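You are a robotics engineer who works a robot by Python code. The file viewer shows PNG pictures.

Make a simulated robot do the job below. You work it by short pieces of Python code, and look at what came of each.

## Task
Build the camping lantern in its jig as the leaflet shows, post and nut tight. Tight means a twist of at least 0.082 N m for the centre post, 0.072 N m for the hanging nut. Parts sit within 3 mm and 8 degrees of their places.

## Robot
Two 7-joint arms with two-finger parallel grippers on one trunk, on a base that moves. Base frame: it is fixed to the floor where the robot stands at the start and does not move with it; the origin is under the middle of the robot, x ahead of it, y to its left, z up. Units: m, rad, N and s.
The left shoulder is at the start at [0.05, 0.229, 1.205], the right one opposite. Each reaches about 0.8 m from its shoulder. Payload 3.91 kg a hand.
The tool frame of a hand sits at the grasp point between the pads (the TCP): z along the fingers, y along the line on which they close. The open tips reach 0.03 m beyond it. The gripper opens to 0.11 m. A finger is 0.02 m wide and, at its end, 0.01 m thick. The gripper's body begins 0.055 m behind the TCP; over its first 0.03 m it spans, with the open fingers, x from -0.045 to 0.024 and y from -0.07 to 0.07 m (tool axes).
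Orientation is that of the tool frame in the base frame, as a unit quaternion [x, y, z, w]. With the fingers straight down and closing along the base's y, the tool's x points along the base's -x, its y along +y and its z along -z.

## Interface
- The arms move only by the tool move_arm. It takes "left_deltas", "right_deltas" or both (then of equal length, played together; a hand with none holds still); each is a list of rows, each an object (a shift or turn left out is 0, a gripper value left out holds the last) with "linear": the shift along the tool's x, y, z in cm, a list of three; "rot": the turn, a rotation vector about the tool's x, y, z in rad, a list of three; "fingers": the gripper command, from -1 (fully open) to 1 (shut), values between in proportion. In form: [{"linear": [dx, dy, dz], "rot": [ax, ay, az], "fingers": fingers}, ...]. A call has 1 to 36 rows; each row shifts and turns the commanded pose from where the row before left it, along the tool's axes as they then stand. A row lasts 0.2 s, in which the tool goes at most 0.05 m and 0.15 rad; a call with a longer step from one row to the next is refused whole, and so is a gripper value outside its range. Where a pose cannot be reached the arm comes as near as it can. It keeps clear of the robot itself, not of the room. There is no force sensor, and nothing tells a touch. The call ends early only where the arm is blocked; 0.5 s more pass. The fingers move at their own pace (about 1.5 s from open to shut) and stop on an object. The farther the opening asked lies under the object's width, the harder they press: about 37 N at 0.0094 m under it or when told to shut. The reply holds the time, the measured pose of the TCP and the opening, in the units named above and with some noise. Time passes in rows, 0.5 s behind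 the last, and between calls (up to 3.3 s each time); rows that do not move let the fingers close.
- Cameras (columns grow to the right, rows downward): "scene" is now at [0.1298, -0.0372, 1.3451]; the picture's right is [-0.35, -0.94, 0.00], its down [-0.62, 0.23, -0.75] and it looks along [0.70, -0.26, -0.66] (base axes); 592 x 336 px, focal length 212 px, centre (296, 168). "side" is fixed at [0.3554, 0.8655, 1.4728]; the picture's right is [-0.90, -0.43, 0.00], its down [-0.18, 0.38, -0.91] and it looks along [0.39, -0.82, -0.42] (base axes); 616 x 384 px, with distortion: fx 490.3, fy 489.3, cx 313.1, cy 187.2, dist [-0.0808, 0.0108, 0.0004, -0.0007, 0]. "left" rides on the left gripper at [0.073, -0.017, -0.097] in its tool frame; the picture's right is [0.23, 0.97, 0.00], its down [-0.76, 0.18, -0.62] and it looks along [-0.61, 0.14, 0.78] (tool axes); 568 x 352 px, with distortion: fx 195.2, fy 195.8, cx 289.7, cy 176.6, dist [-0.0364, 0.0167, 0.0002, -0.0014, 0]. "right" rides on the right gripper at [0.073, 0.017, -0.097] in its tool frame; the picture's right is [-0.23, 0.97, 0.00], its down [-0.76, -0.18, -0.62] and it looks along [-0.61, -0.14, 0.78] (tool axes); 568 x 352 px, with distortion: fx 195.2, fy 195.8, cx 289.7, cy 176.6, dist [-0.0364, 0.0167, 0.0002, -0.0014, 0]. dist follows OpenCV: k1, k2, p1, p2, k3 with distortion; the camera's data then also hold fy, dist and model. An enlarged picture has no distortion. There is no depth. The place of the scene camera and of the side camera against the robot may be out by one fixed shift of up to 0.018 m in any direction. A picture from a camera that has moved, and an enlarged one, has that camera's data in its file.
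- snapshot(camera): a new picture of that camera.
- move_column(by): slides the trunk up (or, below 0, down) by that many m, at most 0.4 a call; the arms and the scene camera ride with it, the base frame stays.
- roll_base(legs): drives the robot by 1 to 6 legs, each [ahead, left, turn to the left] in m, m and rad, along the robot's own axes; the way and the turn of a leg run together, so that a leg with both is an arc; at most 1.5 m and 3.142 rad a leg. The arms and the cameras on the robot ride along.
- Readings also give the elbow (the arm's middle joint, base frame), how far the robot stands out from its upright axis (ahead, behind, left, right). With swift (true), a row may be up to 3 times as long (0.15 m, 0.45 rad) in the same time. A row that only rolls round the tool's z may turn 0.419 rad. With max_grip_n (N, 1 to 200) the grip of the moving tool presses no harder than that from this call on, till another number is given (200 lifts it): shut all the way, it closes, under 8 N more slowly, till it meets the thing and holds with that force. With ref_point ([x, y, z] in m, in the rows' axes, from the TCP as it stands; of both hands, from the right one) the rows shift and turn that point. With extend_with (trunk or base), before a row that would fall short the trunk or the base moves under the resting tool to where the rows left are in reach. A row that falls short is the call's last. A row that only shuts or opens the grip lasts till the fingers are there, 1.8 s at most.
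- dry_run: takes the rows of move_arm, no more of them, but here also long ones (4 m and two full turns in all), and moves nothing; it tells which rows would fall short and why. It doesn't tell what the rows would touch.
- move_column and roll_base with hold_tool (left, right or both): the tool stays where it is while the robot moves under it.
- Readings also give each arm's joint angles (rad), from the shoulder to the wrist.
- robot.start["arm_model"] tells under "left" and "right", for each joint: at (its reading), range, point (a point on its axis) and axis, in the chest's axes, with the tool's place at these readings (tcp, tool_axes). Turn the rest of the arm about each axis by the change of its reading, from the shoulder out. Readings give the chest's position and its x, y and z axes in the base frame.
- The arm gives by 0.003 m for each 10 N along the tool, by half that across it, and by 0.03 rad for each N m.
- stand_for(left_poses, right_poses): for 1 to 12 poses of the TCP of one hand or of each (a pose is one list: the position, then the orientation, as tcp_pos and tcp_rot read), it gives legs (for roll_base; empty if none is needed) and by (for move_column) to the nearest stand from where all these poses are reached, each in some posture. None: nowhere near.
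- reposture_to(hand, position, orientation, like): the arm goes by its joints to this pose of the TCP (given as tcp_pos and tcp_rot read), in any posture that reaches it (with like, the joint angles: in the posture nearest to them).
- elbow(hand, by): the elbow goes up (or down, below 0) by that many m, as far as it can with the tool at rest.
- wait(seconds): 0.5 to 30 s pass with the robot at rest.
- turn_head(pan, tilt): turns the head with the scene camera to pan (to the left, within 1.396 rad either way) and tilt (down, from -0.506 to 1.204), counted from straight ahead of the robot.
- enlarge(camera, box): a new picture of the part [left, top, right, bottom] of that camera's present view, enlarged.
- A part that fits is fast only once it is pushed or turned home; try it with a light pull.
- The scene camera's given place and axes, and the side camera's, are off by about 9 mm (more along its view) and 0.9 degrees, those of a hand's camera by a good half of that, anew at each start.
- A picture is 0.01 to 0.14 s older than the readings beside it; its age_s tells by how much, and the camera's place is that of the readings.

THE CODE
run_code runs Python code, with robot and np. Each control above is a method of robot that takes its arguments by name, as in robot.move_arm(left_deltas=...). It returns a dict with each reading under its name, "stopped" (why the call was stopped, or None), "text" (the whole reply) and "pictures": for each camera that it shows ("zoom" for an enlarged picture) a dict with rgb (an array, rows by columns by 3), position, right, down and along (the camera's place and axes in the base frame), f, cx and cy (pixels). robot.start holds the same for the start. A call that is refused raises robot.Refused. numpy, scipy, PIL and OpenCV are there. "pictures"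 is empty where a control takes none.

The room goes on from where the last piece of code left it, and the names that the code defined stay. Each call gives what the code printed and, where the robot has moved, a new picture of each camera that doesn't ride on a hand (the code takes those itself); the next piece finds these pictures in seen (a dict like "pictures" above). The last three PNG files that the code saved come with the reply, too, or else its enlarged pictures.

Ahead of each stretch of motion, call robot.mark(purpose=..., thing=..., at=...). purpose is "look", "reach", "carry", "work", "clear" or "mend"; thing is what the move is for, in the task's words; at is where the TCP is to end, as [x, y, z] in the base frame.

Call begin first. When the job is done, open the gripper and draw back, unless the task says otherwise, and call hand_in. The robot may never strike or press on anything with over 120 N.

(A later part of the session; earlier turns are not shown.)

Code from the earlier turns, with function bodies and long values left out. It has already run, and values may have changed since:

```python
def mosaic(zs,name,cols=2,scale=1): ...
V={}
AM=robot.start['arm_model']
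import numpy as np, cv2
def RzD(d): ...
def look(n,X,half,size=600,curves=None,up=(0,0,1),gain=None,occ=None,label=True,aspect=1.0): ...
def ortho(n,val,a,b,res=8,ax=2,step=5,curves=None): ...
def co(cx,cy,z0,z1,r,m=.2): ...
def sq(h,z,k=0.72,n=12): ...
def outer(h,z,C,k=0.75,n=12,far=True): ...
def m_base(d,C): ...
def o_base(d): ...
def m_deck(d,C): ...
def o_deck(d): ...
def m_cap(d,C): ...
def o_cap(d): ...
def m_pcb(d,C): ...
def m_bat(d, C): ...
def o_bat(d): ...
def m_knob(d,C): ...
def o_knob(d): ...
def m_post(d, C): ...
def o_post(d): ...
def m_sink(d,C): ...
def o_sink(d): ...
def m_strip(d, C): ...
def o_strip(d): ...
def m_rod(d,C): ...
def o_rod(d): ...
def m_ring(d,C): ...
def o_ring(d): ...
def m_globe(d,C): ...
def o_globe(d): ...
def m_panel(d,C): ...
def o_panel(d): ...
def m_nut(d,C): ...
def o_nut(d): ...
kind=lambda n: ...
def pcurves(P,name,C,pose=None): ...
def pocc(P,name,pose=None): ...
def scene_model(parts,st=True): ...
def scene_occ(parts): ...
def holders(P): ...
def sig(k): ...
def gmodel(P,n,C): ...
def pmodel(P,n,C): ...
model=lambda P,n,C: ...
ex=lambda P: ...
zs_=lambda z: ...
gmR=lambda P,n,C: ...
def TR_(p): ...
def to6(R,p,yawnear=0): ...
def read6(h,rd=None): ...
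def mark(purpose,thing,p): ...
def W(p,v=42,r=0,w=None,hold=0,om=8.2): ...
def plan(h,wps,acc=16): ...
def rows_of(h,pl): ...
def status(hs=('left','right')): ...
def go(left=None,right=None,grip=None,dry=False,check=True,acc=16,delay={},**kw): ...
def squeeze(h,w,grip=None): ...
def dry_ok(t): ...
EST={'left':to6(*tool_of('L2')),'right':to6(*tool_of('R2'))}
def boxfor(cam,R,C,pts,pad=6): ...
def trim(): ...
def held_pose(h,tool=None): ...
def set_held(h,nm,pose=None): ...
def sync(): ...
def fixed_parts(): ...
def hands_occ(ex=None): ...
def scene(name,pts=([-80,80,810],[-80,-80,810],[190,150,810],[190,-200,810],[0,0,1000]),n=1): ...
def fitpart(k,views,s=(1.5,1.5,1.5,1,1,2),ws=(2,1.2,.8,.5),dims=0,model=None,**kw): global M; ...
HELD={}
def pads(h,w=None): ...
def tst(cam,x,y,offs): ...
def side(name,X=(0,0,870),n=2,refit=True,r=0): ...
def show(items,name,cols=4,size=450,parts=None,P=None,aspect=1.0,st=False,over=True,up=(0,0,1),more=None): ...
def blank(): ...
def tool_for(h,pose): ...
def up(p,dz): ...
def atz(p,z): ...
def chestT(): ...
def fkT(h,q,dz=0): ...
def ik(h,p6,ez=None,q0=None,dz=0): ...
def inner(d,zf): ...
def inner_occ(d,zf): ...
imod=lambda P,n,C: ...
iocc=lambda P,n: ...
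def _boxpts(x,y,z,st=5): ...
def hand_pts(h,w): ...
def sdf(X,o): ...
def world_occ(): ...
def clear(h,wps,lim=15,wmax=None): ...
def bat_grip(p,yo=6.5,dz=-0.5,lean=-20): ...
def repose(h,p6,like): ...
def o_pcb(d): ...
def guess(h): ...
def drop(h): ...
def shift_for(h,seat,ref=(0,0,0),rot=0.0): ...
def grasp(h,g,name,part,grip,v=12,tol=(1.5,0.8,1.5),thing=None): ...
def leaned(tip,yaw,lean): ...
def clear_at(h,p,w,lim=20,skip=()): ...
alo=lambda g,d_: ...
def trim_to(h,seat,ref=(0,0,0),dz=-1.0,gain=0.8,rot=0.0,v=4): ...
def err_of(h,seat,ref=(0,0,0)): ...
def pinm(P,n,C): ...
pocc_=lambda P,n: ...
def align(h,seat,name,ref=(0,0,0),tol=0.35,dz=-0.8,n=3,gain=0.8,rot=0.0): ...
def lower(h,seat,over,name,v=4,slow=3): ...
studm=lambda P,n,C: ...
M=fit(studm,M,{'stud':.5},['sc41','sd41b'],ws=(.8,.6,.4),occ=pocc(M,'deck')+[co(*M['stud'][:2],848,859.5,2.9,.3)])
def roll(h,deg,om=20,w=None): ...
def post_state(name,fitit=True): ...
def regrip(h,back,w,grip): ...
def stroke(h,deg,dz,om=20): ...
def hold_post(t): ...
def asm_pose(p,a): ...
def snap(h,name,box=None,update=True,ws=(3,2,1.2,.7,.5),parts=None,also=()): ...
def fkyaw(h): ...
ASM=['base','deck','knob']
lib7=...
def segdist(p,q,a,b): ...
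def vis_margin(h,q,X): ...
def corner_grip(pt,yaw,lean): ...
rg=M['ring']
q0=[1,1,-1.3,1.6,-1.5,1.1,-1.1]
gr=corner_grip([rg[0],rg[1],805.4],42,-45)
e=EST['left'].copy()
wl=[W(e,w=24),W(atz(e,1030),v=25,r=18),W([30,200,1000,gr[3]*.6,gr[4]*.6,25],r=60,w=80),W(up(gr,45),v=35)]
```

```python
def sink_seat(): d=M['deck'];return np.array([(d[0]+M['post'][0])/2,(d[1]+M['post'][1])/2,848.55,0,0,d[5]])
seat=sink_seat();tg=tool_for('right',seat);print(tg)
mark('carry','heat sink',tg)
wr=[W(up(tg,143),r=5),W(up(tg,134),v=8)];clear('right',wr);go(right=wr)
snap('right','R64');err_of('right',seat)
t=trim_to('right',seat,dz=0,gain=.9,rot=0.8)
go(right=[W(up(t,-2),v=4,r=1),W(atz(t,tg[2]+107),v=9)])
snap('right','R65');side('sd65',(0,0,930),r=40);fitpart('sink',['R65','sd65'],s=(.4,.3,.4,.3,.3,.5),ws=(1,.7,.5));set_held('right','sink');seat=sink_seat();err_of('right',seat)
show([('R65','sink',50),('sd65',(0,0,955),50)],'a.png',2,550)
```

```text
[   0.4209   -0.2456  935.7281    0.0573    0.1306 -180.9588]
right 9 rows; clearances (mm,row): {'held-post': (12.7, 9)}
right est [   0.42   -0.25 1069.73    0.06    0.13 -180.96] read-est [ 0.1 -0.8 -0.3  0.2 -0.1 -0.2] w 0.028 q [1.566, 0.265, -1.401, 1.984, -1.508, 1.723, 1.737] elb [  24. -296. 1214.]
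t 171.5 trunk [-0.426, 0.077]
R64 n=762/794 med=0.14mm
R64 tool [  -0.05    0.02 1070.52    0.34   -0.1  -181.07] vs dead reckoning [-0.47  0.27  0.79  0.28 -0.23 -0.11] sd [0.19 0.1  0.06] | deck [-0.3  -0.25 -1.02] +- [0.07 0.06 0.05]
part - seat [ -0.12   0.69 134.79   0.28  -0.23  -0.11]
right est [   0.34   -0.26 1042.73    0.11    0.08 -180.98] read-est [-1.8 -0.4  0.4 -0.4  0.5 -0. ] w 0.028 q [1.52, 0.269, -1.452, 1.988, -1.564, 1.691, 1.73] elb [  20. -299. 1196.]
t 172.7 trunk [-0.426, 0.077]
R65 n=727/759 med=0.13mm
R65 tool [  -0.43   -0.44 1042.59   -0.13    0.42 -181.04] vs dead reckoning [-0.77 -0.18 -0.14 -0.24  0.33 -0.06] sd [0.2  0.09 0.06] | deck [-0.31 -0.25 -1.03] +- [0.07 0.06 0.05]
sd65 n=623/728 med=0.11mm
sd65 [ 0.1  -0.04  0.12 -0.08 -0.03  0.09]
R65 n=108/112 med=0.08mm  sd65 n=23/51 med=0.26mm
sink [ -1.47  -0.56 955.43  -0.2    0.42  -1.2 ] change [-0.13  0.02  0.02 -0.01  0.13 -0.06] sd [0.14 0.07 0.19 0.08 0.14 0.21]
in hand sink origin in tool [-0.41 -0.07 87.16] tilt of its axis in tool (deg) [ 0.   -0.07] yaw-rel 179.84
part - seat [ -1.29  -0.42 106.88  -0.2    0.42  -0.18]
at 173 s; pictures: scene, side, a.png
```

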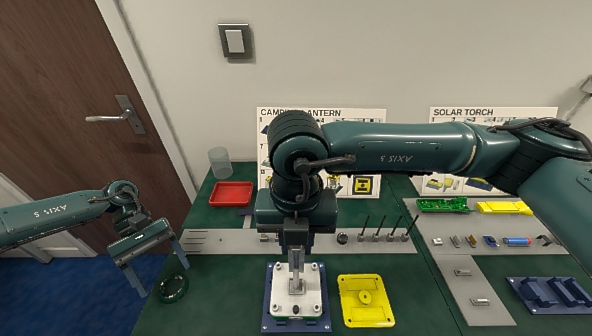

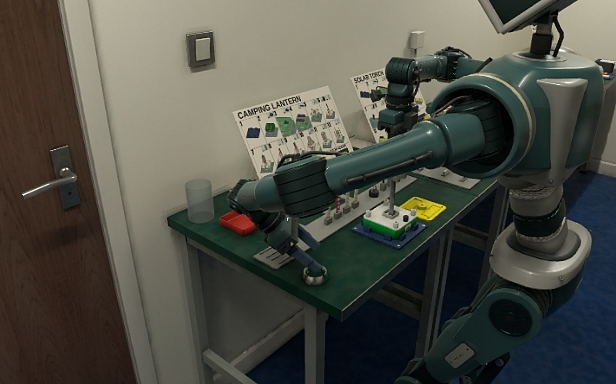

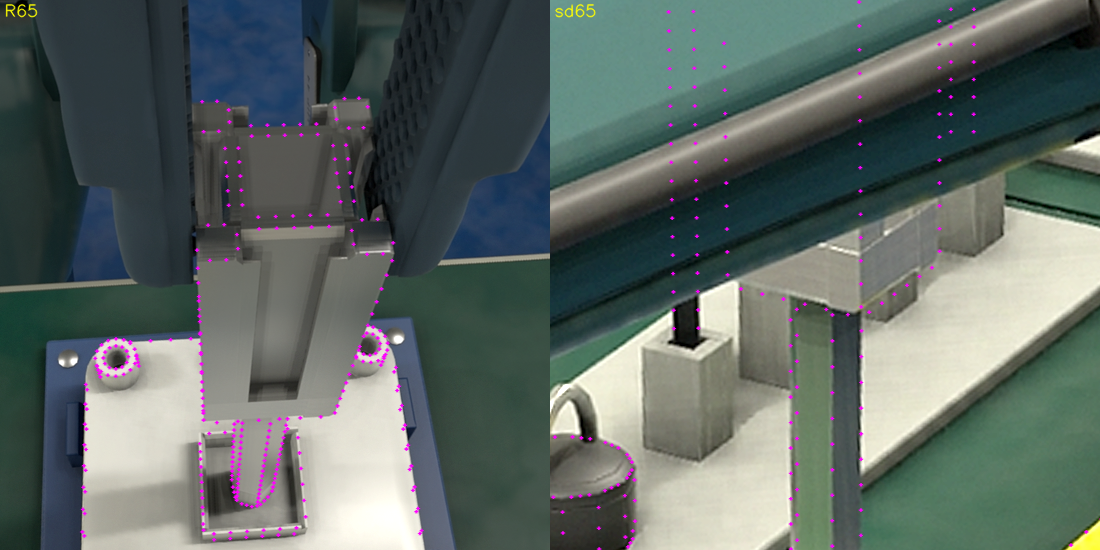

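```python
import inspect,glob,os
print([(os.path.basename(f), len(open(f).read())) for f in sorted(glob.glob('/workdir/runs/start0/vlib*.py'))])
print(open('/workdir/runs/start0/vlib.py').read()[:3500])
```

```text
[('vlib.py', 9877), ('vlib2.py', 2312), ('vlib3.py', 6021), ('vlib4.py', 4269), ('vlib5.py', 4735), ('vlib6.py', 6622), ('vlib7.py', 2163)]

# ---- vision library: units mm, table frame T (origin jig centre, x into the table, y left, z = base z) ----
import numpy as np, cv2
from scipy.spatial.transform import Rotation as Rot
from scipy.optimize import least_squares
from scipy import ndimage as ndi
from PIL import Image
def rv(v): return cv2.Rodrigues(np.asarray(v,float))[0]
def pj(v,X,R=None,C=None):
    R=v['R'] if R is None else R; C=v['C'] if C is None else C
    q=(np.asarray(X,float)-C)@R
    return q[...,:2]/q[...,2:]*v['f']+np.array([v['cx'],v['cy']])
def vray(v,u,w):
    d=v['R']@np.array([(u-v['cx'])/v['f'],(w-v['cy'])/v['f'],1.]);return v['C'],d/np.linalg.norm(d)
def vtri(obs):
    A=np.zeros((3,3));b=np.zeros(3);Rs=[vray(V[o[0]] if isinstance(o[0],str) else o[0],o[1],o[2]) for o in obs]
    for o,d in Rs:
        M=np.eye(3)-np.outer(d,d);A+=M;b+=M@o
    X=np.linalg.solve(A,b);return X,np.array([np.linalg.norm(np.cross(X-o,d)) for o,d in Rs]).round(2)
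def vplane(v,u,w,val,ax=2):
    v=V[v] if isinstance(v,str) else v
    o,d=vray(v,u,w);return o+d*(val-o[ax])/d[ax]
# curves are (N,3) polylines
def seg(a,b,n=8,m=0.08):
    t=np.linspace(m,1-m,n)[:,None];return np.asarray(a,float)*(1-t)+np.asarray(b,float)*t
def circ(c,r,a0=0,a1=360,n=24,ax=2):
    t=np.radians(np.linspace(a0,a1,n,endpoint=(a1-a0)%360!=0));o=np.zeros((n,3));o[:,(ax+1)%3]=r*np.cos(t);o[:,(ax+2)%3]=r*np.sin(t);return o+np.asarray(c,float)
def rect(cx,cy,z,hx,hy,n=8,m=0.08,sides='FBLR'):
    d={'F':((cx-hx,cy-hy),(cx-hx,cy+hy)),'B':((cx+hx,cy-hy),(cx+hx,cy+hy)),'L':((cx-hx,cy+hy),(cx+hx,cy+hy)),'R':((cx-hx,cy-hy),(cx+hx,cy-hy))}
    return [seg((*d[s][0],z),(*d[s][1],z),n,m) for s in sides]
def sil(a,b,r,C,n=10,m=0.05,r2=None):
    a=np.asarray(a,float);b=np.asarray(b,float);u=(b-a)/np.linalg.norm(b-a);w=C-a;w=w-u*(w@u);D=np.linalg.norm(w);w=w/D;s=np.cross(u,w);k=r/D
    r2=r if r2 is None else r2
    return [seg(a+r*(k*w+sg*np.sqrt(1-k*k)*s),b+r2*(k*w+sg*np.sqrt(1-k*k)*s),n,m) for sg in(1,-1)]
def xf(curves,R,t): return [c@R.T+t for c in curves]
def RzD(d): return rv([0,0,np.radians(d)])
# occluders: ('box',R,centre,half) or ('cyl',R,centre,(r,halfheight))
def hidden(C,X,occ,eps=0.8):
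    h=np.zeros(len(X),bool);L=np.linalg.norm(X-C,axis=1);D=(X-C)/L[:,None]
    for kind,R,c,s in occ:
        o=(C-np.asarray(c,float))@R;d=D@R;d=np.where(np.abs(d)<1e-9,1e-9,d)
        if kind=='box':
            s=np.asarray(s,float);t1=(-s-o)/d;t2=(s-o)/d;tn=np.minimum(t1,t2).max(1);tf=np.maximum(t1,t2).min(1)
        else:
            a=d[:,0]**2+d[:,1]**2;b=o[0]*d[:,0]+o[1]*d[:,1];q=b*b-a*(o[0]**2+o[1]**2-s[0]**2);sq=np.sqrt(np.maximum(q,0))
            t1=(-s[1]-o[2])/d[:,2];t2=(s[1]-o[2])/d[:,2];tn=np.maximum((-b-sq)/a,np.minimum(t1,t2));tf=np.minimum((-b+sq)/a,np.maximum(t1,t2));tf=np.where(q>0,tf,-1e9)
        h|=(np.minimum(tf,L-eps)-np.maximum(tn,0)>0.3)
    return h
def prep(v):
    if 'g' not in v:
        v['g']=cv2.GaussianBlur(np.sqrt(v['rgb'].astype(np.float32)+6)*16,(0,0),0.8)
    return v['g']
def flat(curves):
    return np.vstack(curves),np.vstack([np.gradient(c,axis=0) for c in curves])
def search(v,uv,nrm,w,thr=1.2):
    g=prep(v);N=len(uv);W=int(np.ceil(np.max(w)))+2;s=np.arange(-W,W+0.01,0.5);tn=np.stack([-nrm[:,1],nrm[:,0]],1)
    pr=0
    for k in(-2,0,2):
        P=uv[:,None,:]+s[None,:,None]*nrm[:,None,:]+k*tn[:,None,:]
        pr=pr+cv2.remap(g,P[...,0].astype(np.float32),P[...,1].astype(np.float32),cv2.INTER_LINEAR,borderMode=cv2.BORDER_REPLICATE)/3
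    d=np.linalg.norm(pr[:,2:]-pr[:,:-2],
at 173 s; pictures: none, as the robot has not moved
```

```python
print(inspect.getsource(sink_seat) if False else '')
seat=sink_seat();print(seat, M['post'], M['deck'])
ok=align('right',seat,'R66',tol=.45,dz=-0.6,n=2);print(ok)
show([('R66a','sink',50),('R66a',M['sink'][:3]+[0,0,72],25),('R66a',[0,0,860],70)],'a.png',3,520)
```

```text
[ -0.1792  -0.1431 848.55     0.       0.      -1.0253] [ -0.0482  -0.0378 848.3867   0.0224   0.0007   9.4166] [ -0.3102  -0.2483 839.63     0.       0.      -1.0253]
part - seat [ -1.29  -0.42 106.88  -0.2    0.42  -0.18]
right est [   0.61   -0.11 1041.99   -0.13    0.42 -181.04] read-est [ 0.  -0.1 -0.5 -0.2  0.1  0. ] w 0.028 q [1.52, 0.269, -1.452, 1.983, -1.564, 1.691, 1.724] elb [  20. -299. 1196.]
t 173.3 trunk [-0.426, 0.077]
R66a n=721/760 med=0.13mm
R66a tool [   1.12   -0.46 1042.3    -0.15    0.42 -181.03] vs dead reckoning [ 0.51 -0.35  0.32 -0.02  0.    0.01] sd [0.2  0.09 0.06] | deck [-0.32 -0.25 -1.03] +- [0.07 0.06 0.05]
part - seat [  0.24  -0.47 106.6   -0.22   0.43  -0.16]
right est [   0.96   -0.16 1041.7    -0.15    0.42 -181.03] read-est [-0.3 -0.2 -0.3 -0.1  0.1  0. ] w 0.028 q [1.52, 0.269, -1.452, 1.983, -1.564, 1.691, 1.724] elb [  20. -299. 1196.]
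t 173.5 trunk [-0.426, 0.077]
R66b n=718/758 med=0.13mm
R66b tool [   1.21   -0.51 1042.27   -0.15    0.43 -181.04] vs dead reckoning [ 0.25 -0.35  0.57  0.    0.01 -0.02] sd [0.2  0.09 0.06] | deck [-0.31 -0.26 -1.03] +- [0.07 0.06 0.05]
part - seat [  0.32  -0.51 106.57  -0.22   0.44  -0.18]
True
at 174 s; pictures: scene, side, a.png
```

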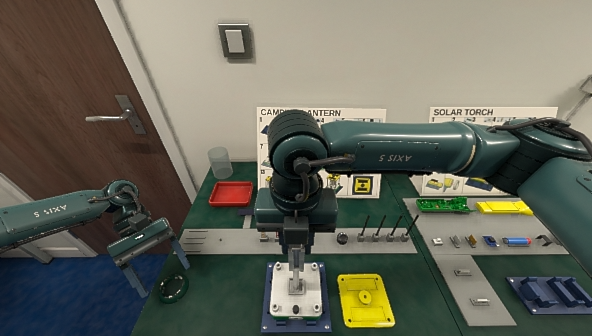

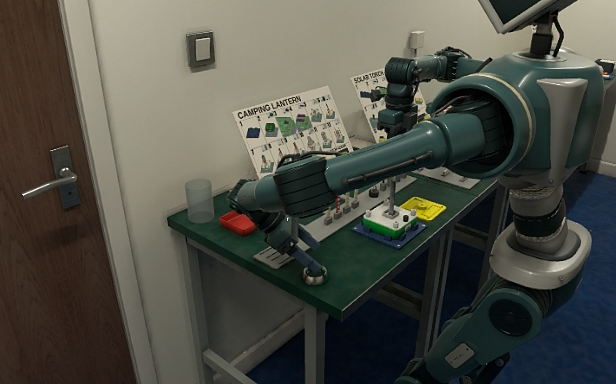

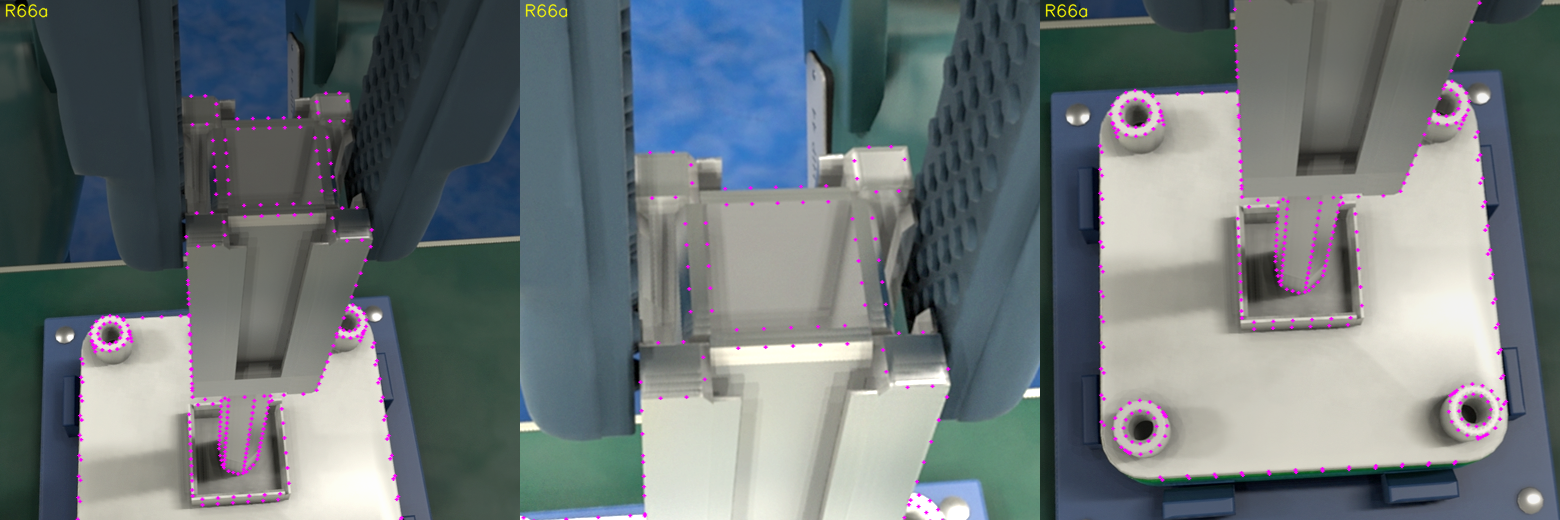

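```python
mark('carry','heat sink',tool_for('right',seat))
t=trim_to('right',seat,(0,0,0),dz=-10,gain=0.7,rot=0.7);print(t)
go(right=[W(t,v=3.5)]);snap('right','R67');err_of('right',seat)
fitpart('sink',['R67'],s=(1,1,2,.5,.5,.5))
show([('R67','sink',50),('R67',[0,0,860],70)],'a.png',3,520)
```

```text
[   0.5197   -0.3795 1032.2769    0.0025    0.1266 -180.9164]
right est [   0.52   -0.38 1032.28    0.      0.13 -180.92] read-est [-1.6  1.2 -1.1  0.1 -0.1  0.5] w 0.028 q [1.503, 0.272, -1.47, 1.997, -1.597, 1.67, 1.723] elb [  20. -301. 1192.]
t 174.6 trunk [-0.426, 0.077]
R67 n=712/748 med=0.13mm
R67 tool [  -0.09   -0.08 1031.97    0.3    -0.08 -180.54] vs dead reckoning [-0.61  0.3  -0.3   0.3  -0.21  0.38] sd [0.19 0.09 0.06] | deck [-0.32 -0.26 -1.  ] +- [0.07 0.06 0.05]
part - seat [-0.19  0.6  96.26  0.23 -0.08  0.33]
R67 n=109/112 med=0.07mm
sink [ -0.48   0.48 944.69   0.2   -0.06  -0.77] change [-0.11  0.02 -0.12 -0.04  0.02 -0.07] sd [0.16 0.08 0.3  0.08 0.15 0.23]
at 175 s; pictures: scene, side, a.png
```

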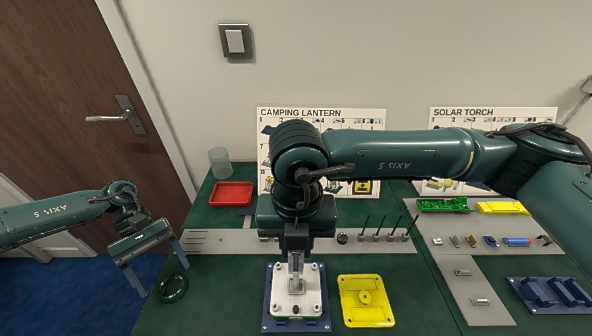

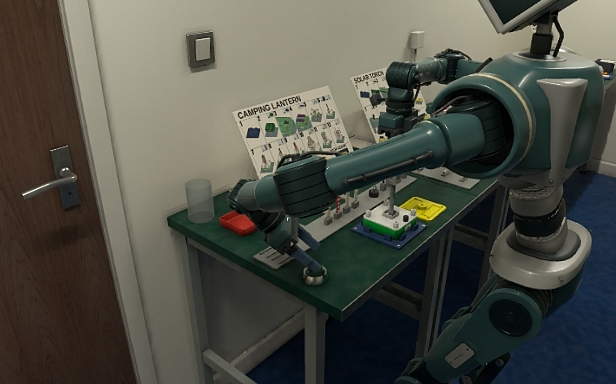

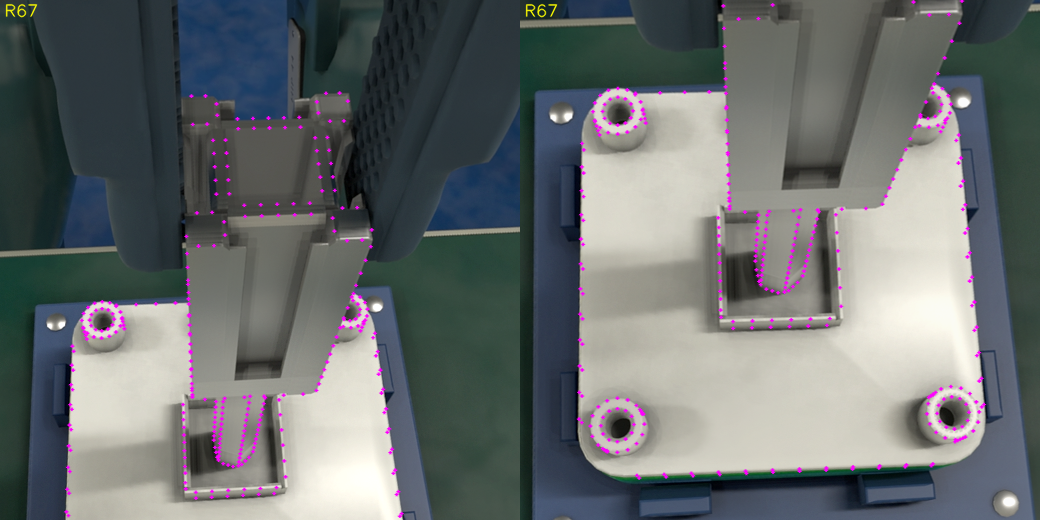

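```python
t=trim_to('right',seat,(0,0,0),dz=-83.5,gain=0.5,rot=0.5);print(t)
go(right=[W(t,v=14)]);snap('right','R68');err_of('right',seat)
fitpart('sink',['R68'],s=(1,1,2,.5,.5,.5))
show([('R68','sink',50),('R68',[0,0,860],40)],'a.png',3,600)
```

```text
[   0.0699   -0.2009  948.473     0.1847   -0.0431 -180.6997]
right est [   0.07   -0.2   948.47    0.18   -0.04 -180.7 ] read-est [-0.2 -0.  -1.5 -0.5  0.  -0.2] w 0.028 q [1.388, 0.274, -1.637, 1.965, -1.778, 1.538, 1.712] elb [  15. -301. 1153.]
t 176.6 trunk [-0.426, 0.077]
R68 n=598/615 med=0.10mm
R68 tool [  -0.4    -0.34  947.96   -0.09   -0.17 -180.97] vs dead reckoning [-0.47 -0.14 -0.51 -0.28 -0.13 -0.27] sd [0.07 0.05 0.04] | deck [-0.46 -0.21 -0.98] +- [0.06 0.06 0.05]
part - seat [-0.37 -0.26 12.25 -0.16 -0.17 -0.11]
R68 n=93/96 med=0.07mm
sink [ -0.83  -0.44 860.93  -0.16   0.15  -1.16] change [-0.28 -0.04  0.13 -0.    0.31 -0.03] sd [0.16 0.08 0.35 0.09 0.14 0.24]
at 177 s; pictures: scene, side, a.png
```

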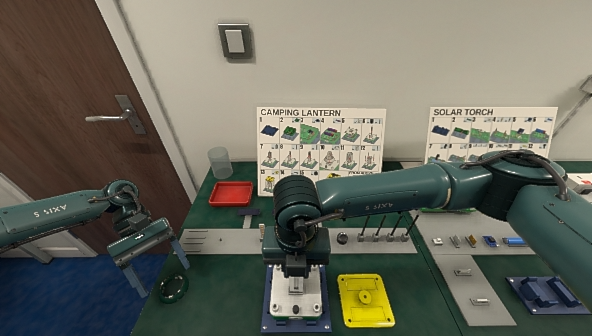

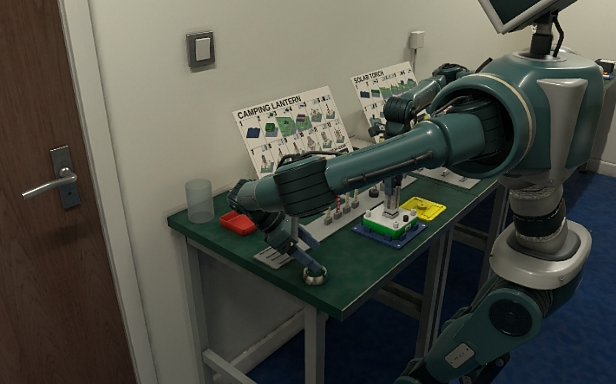

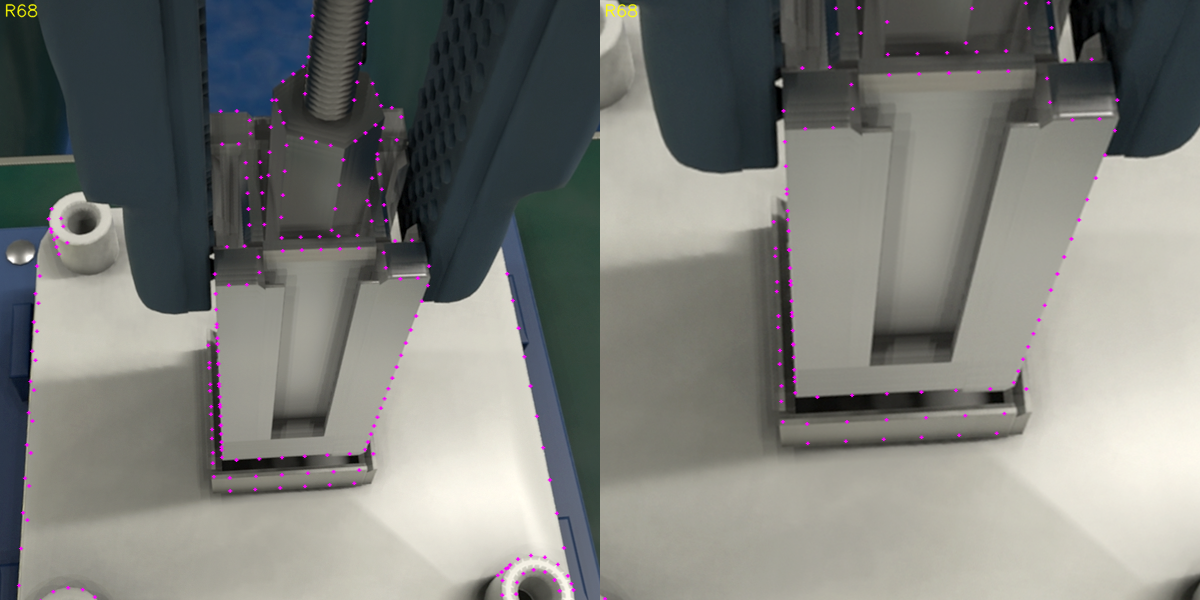

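```python
EST['right'][0]+=0.0
e=lower('right',seat,3.5,'R69',v=4,slow=3)
fitpart('sink',['R69'],s=(1,1,2,.5,.5,.5))
side('sd69',(0,0,880))
show([('R69','sink',50),('R69',[0,0,860],40),('sd69',[0,0,890],70)],'a.png',3,560)
```

```text
right est [  -0.4    -0.34  932.21   -0.09   -0.17 -180.97] read-est [ 0.4  0.5  2.1 -0.1  0.1  0.2] w 0.028 q [1.365, 0.276, -1.658, 1.955, -1.808, 1.517, 1.703] elb [  17. -299. 1145.]
t 177.9 trunk [-0.426, 0.077]
R69 n=583/599 med=0.10mm
R69 tool [  -0.15   -0.73  935.24    0.01   -0.18 -180.89] vs dead reckoning [ 0.25 -0.39  3.03  0.1  -0.01  0.09] sd [0.06 0.05 0.04] | deck [-0.46 -0.22 -0.99] +- [0.06 0.05 0.05]
sink now - seat [-0.11 -0.49 -0.47 -0.06 -0.18 -0.02]
R69 n=76/78 med=0.11mm
sink [ -0.05  -0.77 848.21  -0.02  -0.24  -0.88] change [ 0.23 -0.13  0.14  0.04 -0.06  0.17] sd [0.33 0.16 0.35 0.14 0.28 0.31]
sd69 n=682/737 med=0.13mm
sd69 [ 0.19 -0.12  0.27 -0.16 -0.02  0.12]
at 178 s; pictures: scene, side, a.png
```

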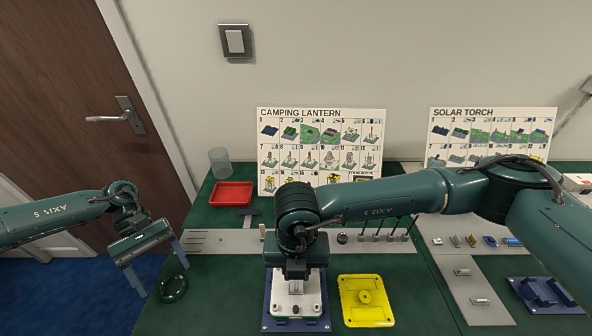

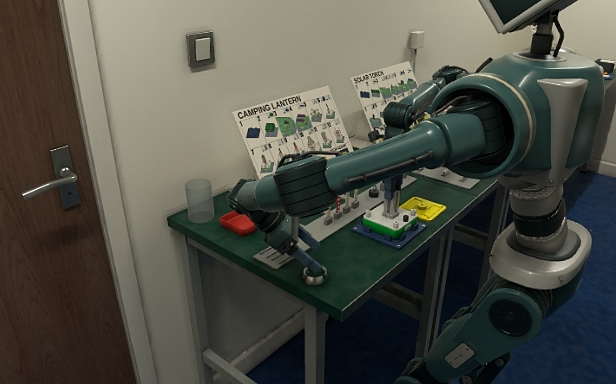

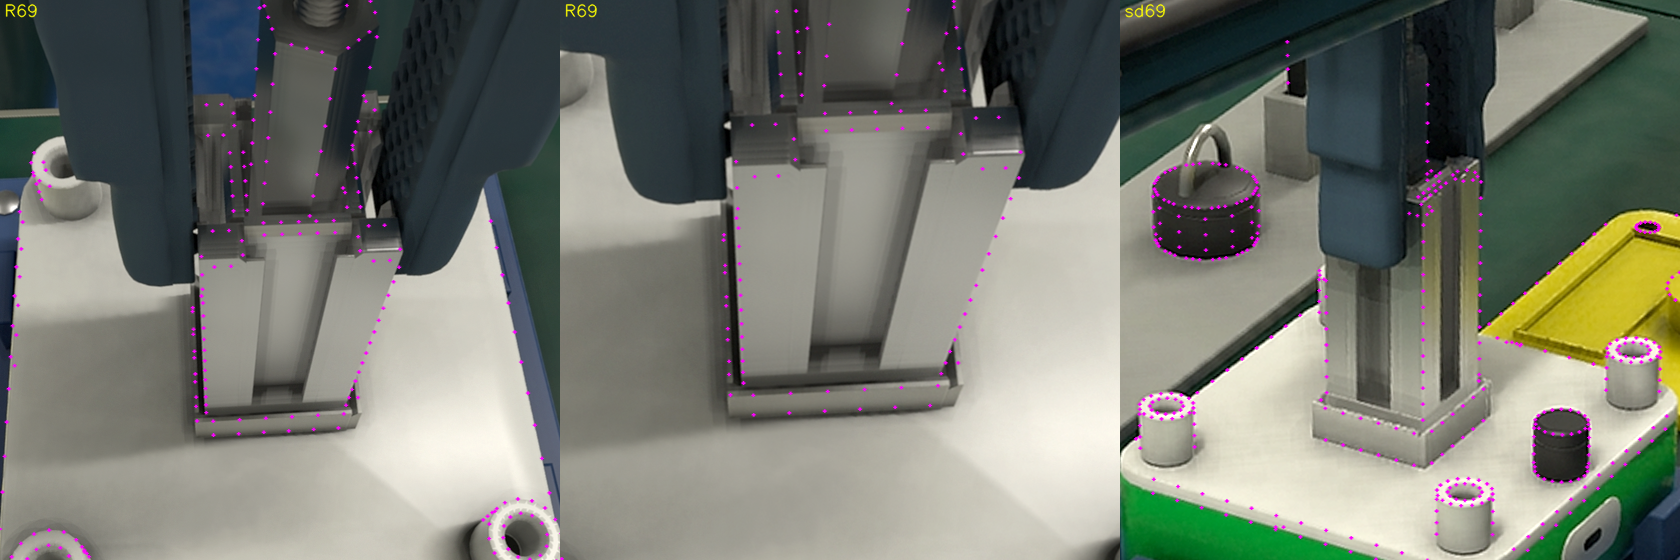

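```python
M['sink'][2]+=3
fitpart('sink',['R69','sd69'],s=(1,1,3,.5,.5,.5),ws=(2.5,1.5,1,.6))
show([('R69','sink',50),('sd69',[0,0,890],50),('sd69',[0,0,856],28),('R68',[0,0,860],25),('R67',[0,0,852],25),('R69',[0,0,860],25)],'a.png',3,560)
show([('R69','sink',50),('sd69',[0,0,890],50),('sd69',[0,0,856],28),('R68',[0,0,860],25),('R67',[0,0,852],25),('R69',[0,0,860],25)],'b.png',3,560,over=False)
```

```text
R69 n=77/79 med=0.12mm  sd69 n=59/60 med=0.14mm
sink [ -0.04  -0.75 848.42  -0.09  -0.08  -1.2 ] change [ 0.51 -0.35  0.37  0.07  0.08 -0.06] sd [0.21 0.15 0.11 0.13 0.18 0.23]
at 178 s; pictures: a.png, b.png
```

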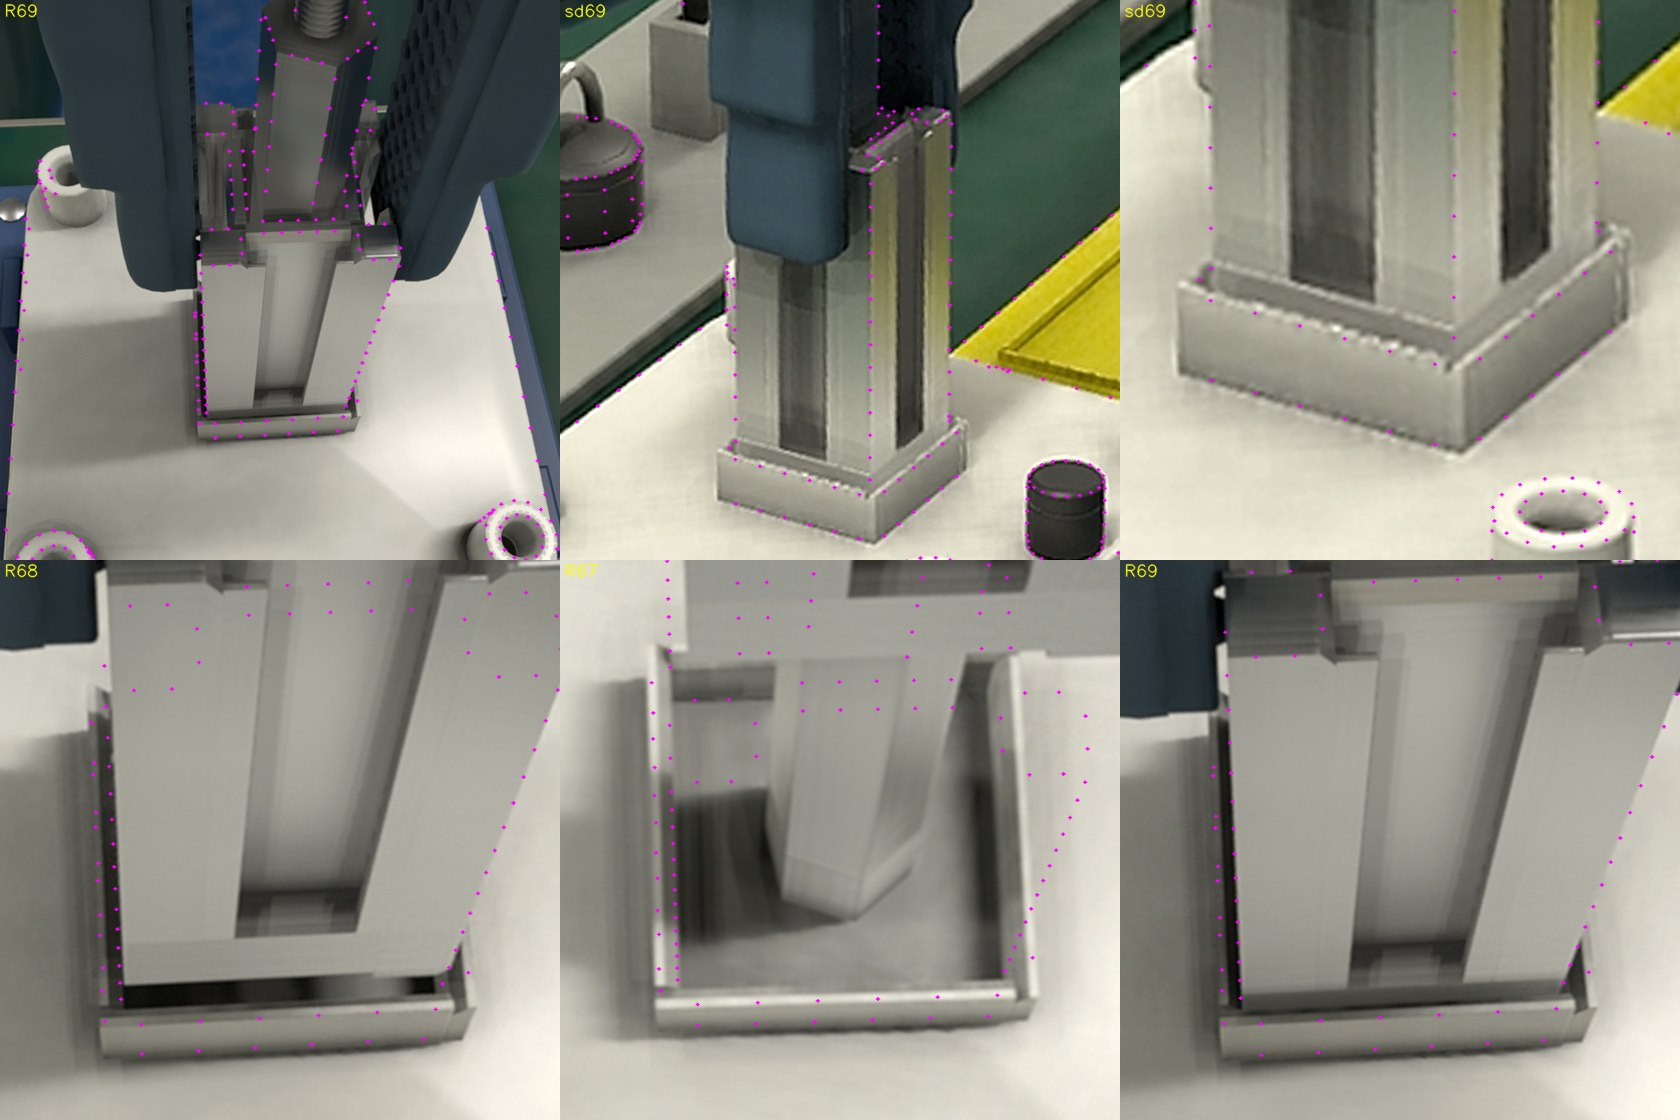

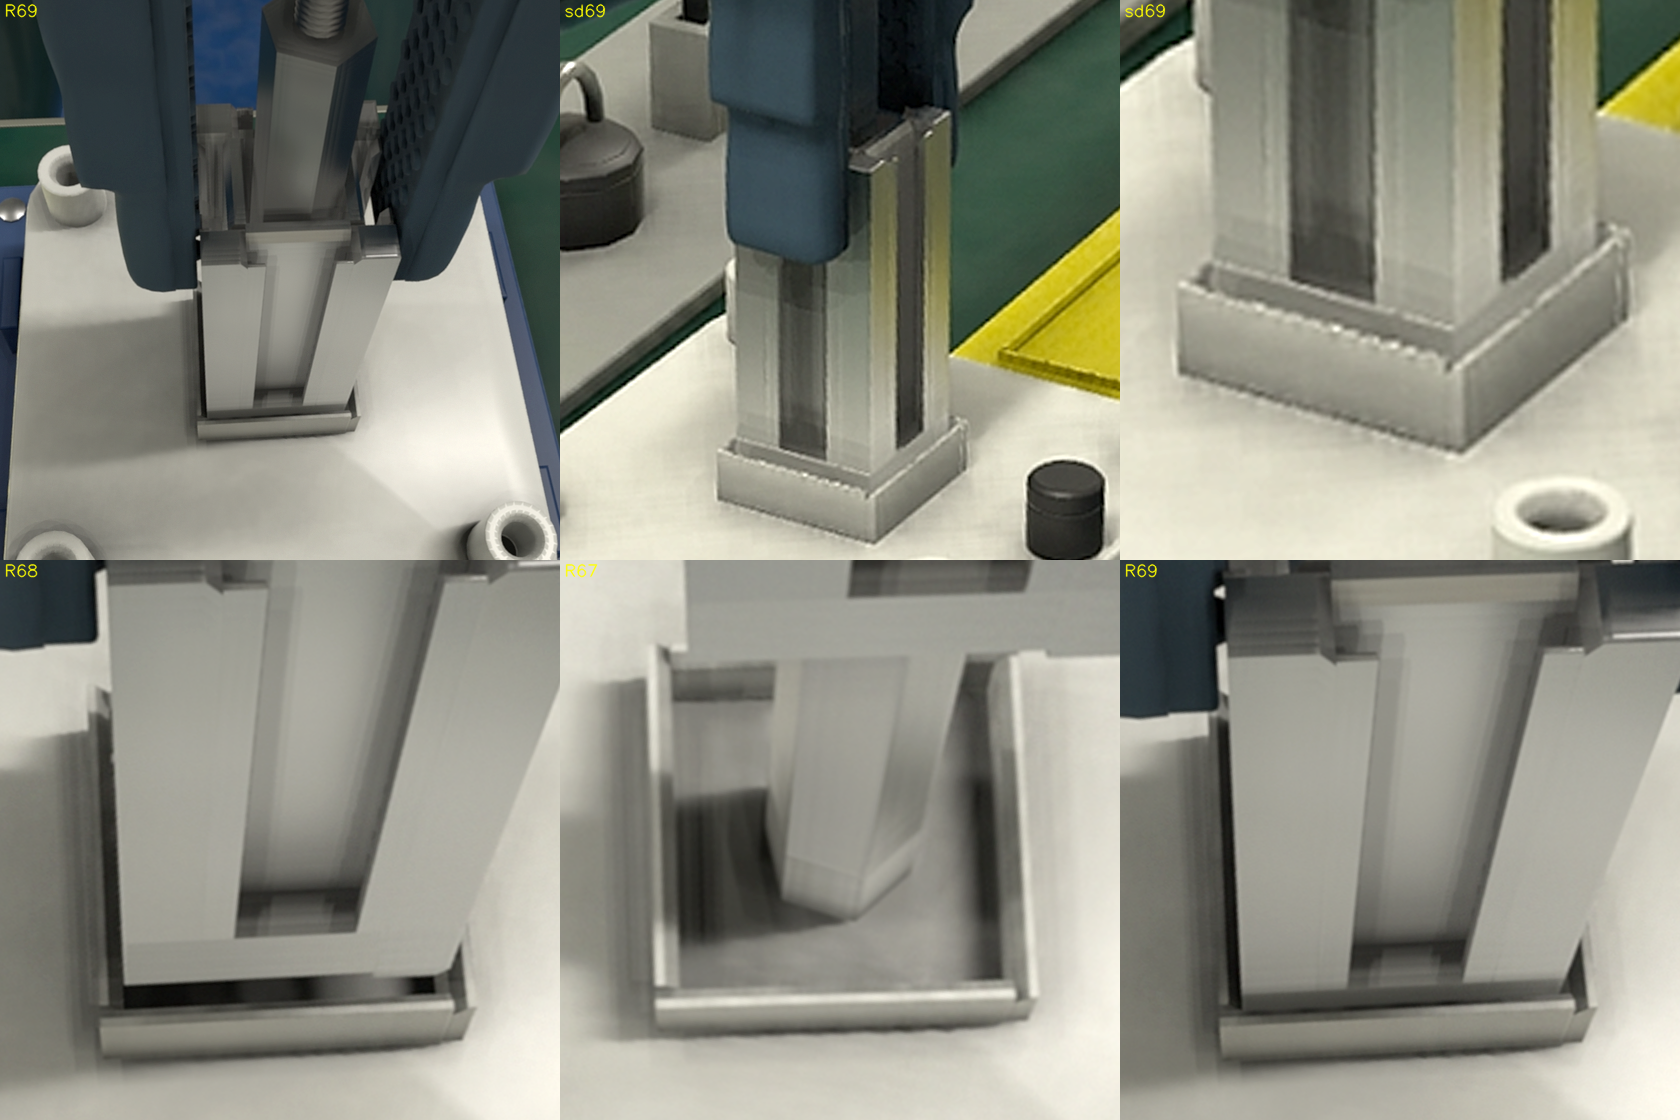

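```python
SINKP=M['sink'].copy()
print(np.array(AM['right']['range']))
for yaw in (89,0,-91,-181):
    c=RzD(yaw)@[-15,0,0]
    for z in (957,1020):
        for ez in (None,1080,1120,1200,1260):
            print(yaw,z,ez,ik('right',np.array([c[0],c[1],z,0,0,yaw]),ez,q0=[1.365,0.276,-1.658,1.955,-1.808,1.517,1.7-np.radians(yaw+181)]))
print(M['d_sink'],M['d_strip'],[M['strip%d'%i].round(2) for i in (1,2,3,4)])
zt=SINKP[2]+M['d_sink'][1]
mosaic([ortho('R69',zt,(-18,18),(-18,18),res=22,step=2),ortho('R69',SINKP[0]+14.1,(zt-14,zt+4),(-18,18),res=22,ax=0,step=2)],'a.png',2)
mosaic([ortho('R69',SINKP[0]+14.1,(846,882),(-18,18),res=22,ax=0,step=2),ortho('sd69',SINKP[1]+14.1,(846,882),(-18,18),res=22,ax=1,step=2)],'b.png',2)
```

```text
[[-1.1519  2.9671]
 [-0.4014  2.5656]
 [-2.5656  2.5656]
 [ 0.0349  2.5133]
 [-2.8623  2.8623]
 [-2.0071  2.0071]
 [-3.002   3.002 ]]
89 957 None (array([ 1.4 ,  0.33, -1.62,  2.01, -1.76,  1.54, -3.01]), array([  14., -315., 1160.]), 0.0)
89 957 1080 (array([ 1.1 ,  0.31, -1.34,  2.01, -1.95,  1.82, -3.1 ]), array([ -10., -308., 1080.]), 0.0)
89 957 1120 (array([ 1.25,  0.33, -1.49,  2.01, -1.85,  1.68, -3.05]), array([   4., -314., 1120.]), 0.0)
89 957 1200 (array([ 1.54,  0.31, -1.76,  2.01, -1.68,  1.4 , -2.99]), array([  19., -310., 1200.]), 0.0)
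89 957 1260 (array([ 1.75,  0.25, -1.96,  2.01, -1.55,  1.18, -2.98]), array([  20., -293., 1260.]), 0.0)
89 1020 None (array([ 1.5 ,  0.33, -1.51,  2.03, -1.61,  1.63, -3.  ]), array([  18., -315., 1192.]), 0.0)
89 1020 1080 (array([ 1.13,  0.24, -1.16,  2.03, -1.85,  2.01, -3.06]), array([  -2., -290., 1088.]), 0.0)
89 1020 1120 (array([ 1.24,  0.28, -1.27,  2.03, -1.77,  1.89, -3.03]), array([   7., -302., 1120.]), 0.0)
89 1020 1200 (array([ 1.53,  0.33, -1.54,  2.03, -1.6 ,  1.61, -3.  ]), array([  18., -315., 1200.]), 0.0)
89 1020 1260 (array([ 1.74,  0.32, -1.74,  2.03, -1.47,  1.4 , -3.  ]), array([  15., -311., 1260.]), 0.0)
0 957 None (array([ 1.39,  0.28, -1.63,  2.02, -1.77,  1.55, -1.4 ]), array([  17., -299., 1157.]), 0.0)
0 957 1080 (array([ 1.11,  0.26, -1.37,  2.02, -1.95,  1.82, -1.48]), array([  -7., -293., 1080.]), 0.0)
0 957 1120 (array([ 1.26,  0.28, -1.51,  2.02, -1.85,  1.68, -1.43]), array([   8., -298., 1120.]), 0.0)
0 957 1200 (array([ 1.54,  0.26, -1.77,  2.02, -1.68,  1.4 , -1.37]), array([  23., -293., 1200.]), 0.0)
0 957 1260 (array([ 1.75,  0.2 , -1.95,  2.02, -1.56,  1.18, -1.36]), array([  23., -276., 1260.]), 0.0)
0 1020 None (array([ 1.5 ,  0.27, -1.51,  2.04, -1.62,  1.64, -1.38]), array([  22., -298., 1191.]), 0.0)
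0 1020 1080 (array([ 1.13,  0.19, -1.19,  2.04, -1.85,  2.01, -1.44]), array([   1., -274., 1088.]), 0.0)
0 1020 1120 (array([ 1.25,  0.23, -1.29,  2.04, -1.77,  1.89, -1.41]), array([  11., -286., 1120.]), 0.0)
0 1020 1200 (array([ 1.53,  0.27, -1.54,  2.04, -1.6 ,  1.61, -1.38]), array([  22., -298., 1200.]), 0.0)
0 1020 1260 (array([ 1.74,  0.26, -1.73,  2.04, -1.48,  1.4 , -1.39]), array([  19., -294., 1260.]), 0.0)
-91 957 None (array([ 1.4 ,  0.23, -1.62,  1.93, -1.76,  1.55,  0.15]), array([  20., -285., 1158.]), 0.0)
-91 957 1080 (array([ 1.11,  0.21, -1.36,  1.93, -1.96,  1.82,  0.07]), array([  -4., -278., 1080.]), 0.0)
-91 957 1120 (array([ 1.26,  0.23, -1.49,  1.93, -1.85,  1.68,  0.12]), array([  11., -284., 1120.]), 0.0)
-91 957 1200 (array([ 1.54,  0.21, -1.76,  1.93, -1.66,  1.4 ,  0.17]), array([  26., -280., 1200.]), 0.0)
-91 957 1260 (array([ 1.75,  0.15, -1.95,  1.93, -1.52,  1.18,  0.18]), array([  24., -263., 1260.]), 0.0)
-91 1020 None (array([ 1.5 ,  0.23, -1.51,  1.96, -1.62,  1.64,  0.16]), array([  24., -284., 1191.]), 0.0)
-91 1020 1080 (array([ 1.14,  0.15, -1.18,  1.96, -1.88,  2.01,  0.09]), array([   3., -260., 1089.]), 0.0)
-91 1020 1120 (array([ 1.25,  0.19, -1.28,  1.96, -1.79,  1.89,  0.13]), array([  13., -272., 1120.]), 0.0)
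-91 1020 1200 (array([ 1.53,  0.23, -1.54,  1.96, -1.6 ,  1.61,  0.17]), array([  25., -284., 1200.]), 0.0)
-91 1020 1260 (array([ 1.74,  0.22, -1.73,  1.96, -1.46,  1.4 ,  0.16]), array([  22., -281., 1260.]), 0.0)
-181 957 None (array([ 1.4 ,  0.28, -1.62,  1.93, -1.76,  1.54,  1.66]), array([  17., -301., 1160.]), 0.0)
-181 957 1080 (array([ 1.11,  0.26, -1.33,  1.93, -1.96,  1.82,  1.58]), array([  -7., -293., 1080.]), 0.0)
-181 957 1120 (array([ 1.26,  0.28, -1.48,  1.93, -1.85,  1.68,  1.63]), array([   8., -300., 1120.]), 0.0)
-181 957 1200 (array([ 1.54,  0.27, -1.76,  1.93, -1.66,  1.4 ,  1.68]), array([  23., -296., 1200.]), 0.0)
-181 957 1260 (array([ 1.75,  0.21, -1.96,  1.93, -1.52,  1.18,  1.69]), array([  22., -279., 1260.]), 0.0)
-181 1020 None (array([ 1.5 ,  0.28, -1.51,  1.95, -1.62,  1.63,  1.68]), array([  21., -300., 1192.]), 0.0)
-181 1020 1080 (array([ 1.13,  0.19, -1.16,  1.95, -1.88,  2.01,  1.61]), array([   1., -275., 1089.]), 0.0)
-181 1020 1120 (array([ 1.25,  0.24, -1.26,  1.95, -1.79,  1.89,  1.64]), array([  10., -287., 1120.]), 0.0)
-181 1020 1200 (array([ 1.53,  0.28, -1.54,  1.95, -1.6 ,  1.61,  1.68]), array([  22., -301., 1200.]), 0.0)
-181 1020 1260 (array([ 1.74,  0.27, -1.74,  1.95, -1.46,  1.4 ,  1.67]), array([  19., -297., 1260.]), 0.0)
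[14.0429 72.2677  8.2895  9.2045  7.2227] [ 7.097   1.3996 80.8502 22.0401 12.0572  0.487 ] [array([140.  ,  90.03, 810.14,   0.04,  -1.62,  -1.18]), array([140.04,  48.11, 810.16,   0.02,  -1.56,   0.73]), array([140.09,   6.04, 810.14,   0.  ,  -1.71,  -0.88]), array([140.03, -35.93, 810.15,   0.03,  -1.66,  -1.28])]
at 178 s; pictures: a.png, b.png
```

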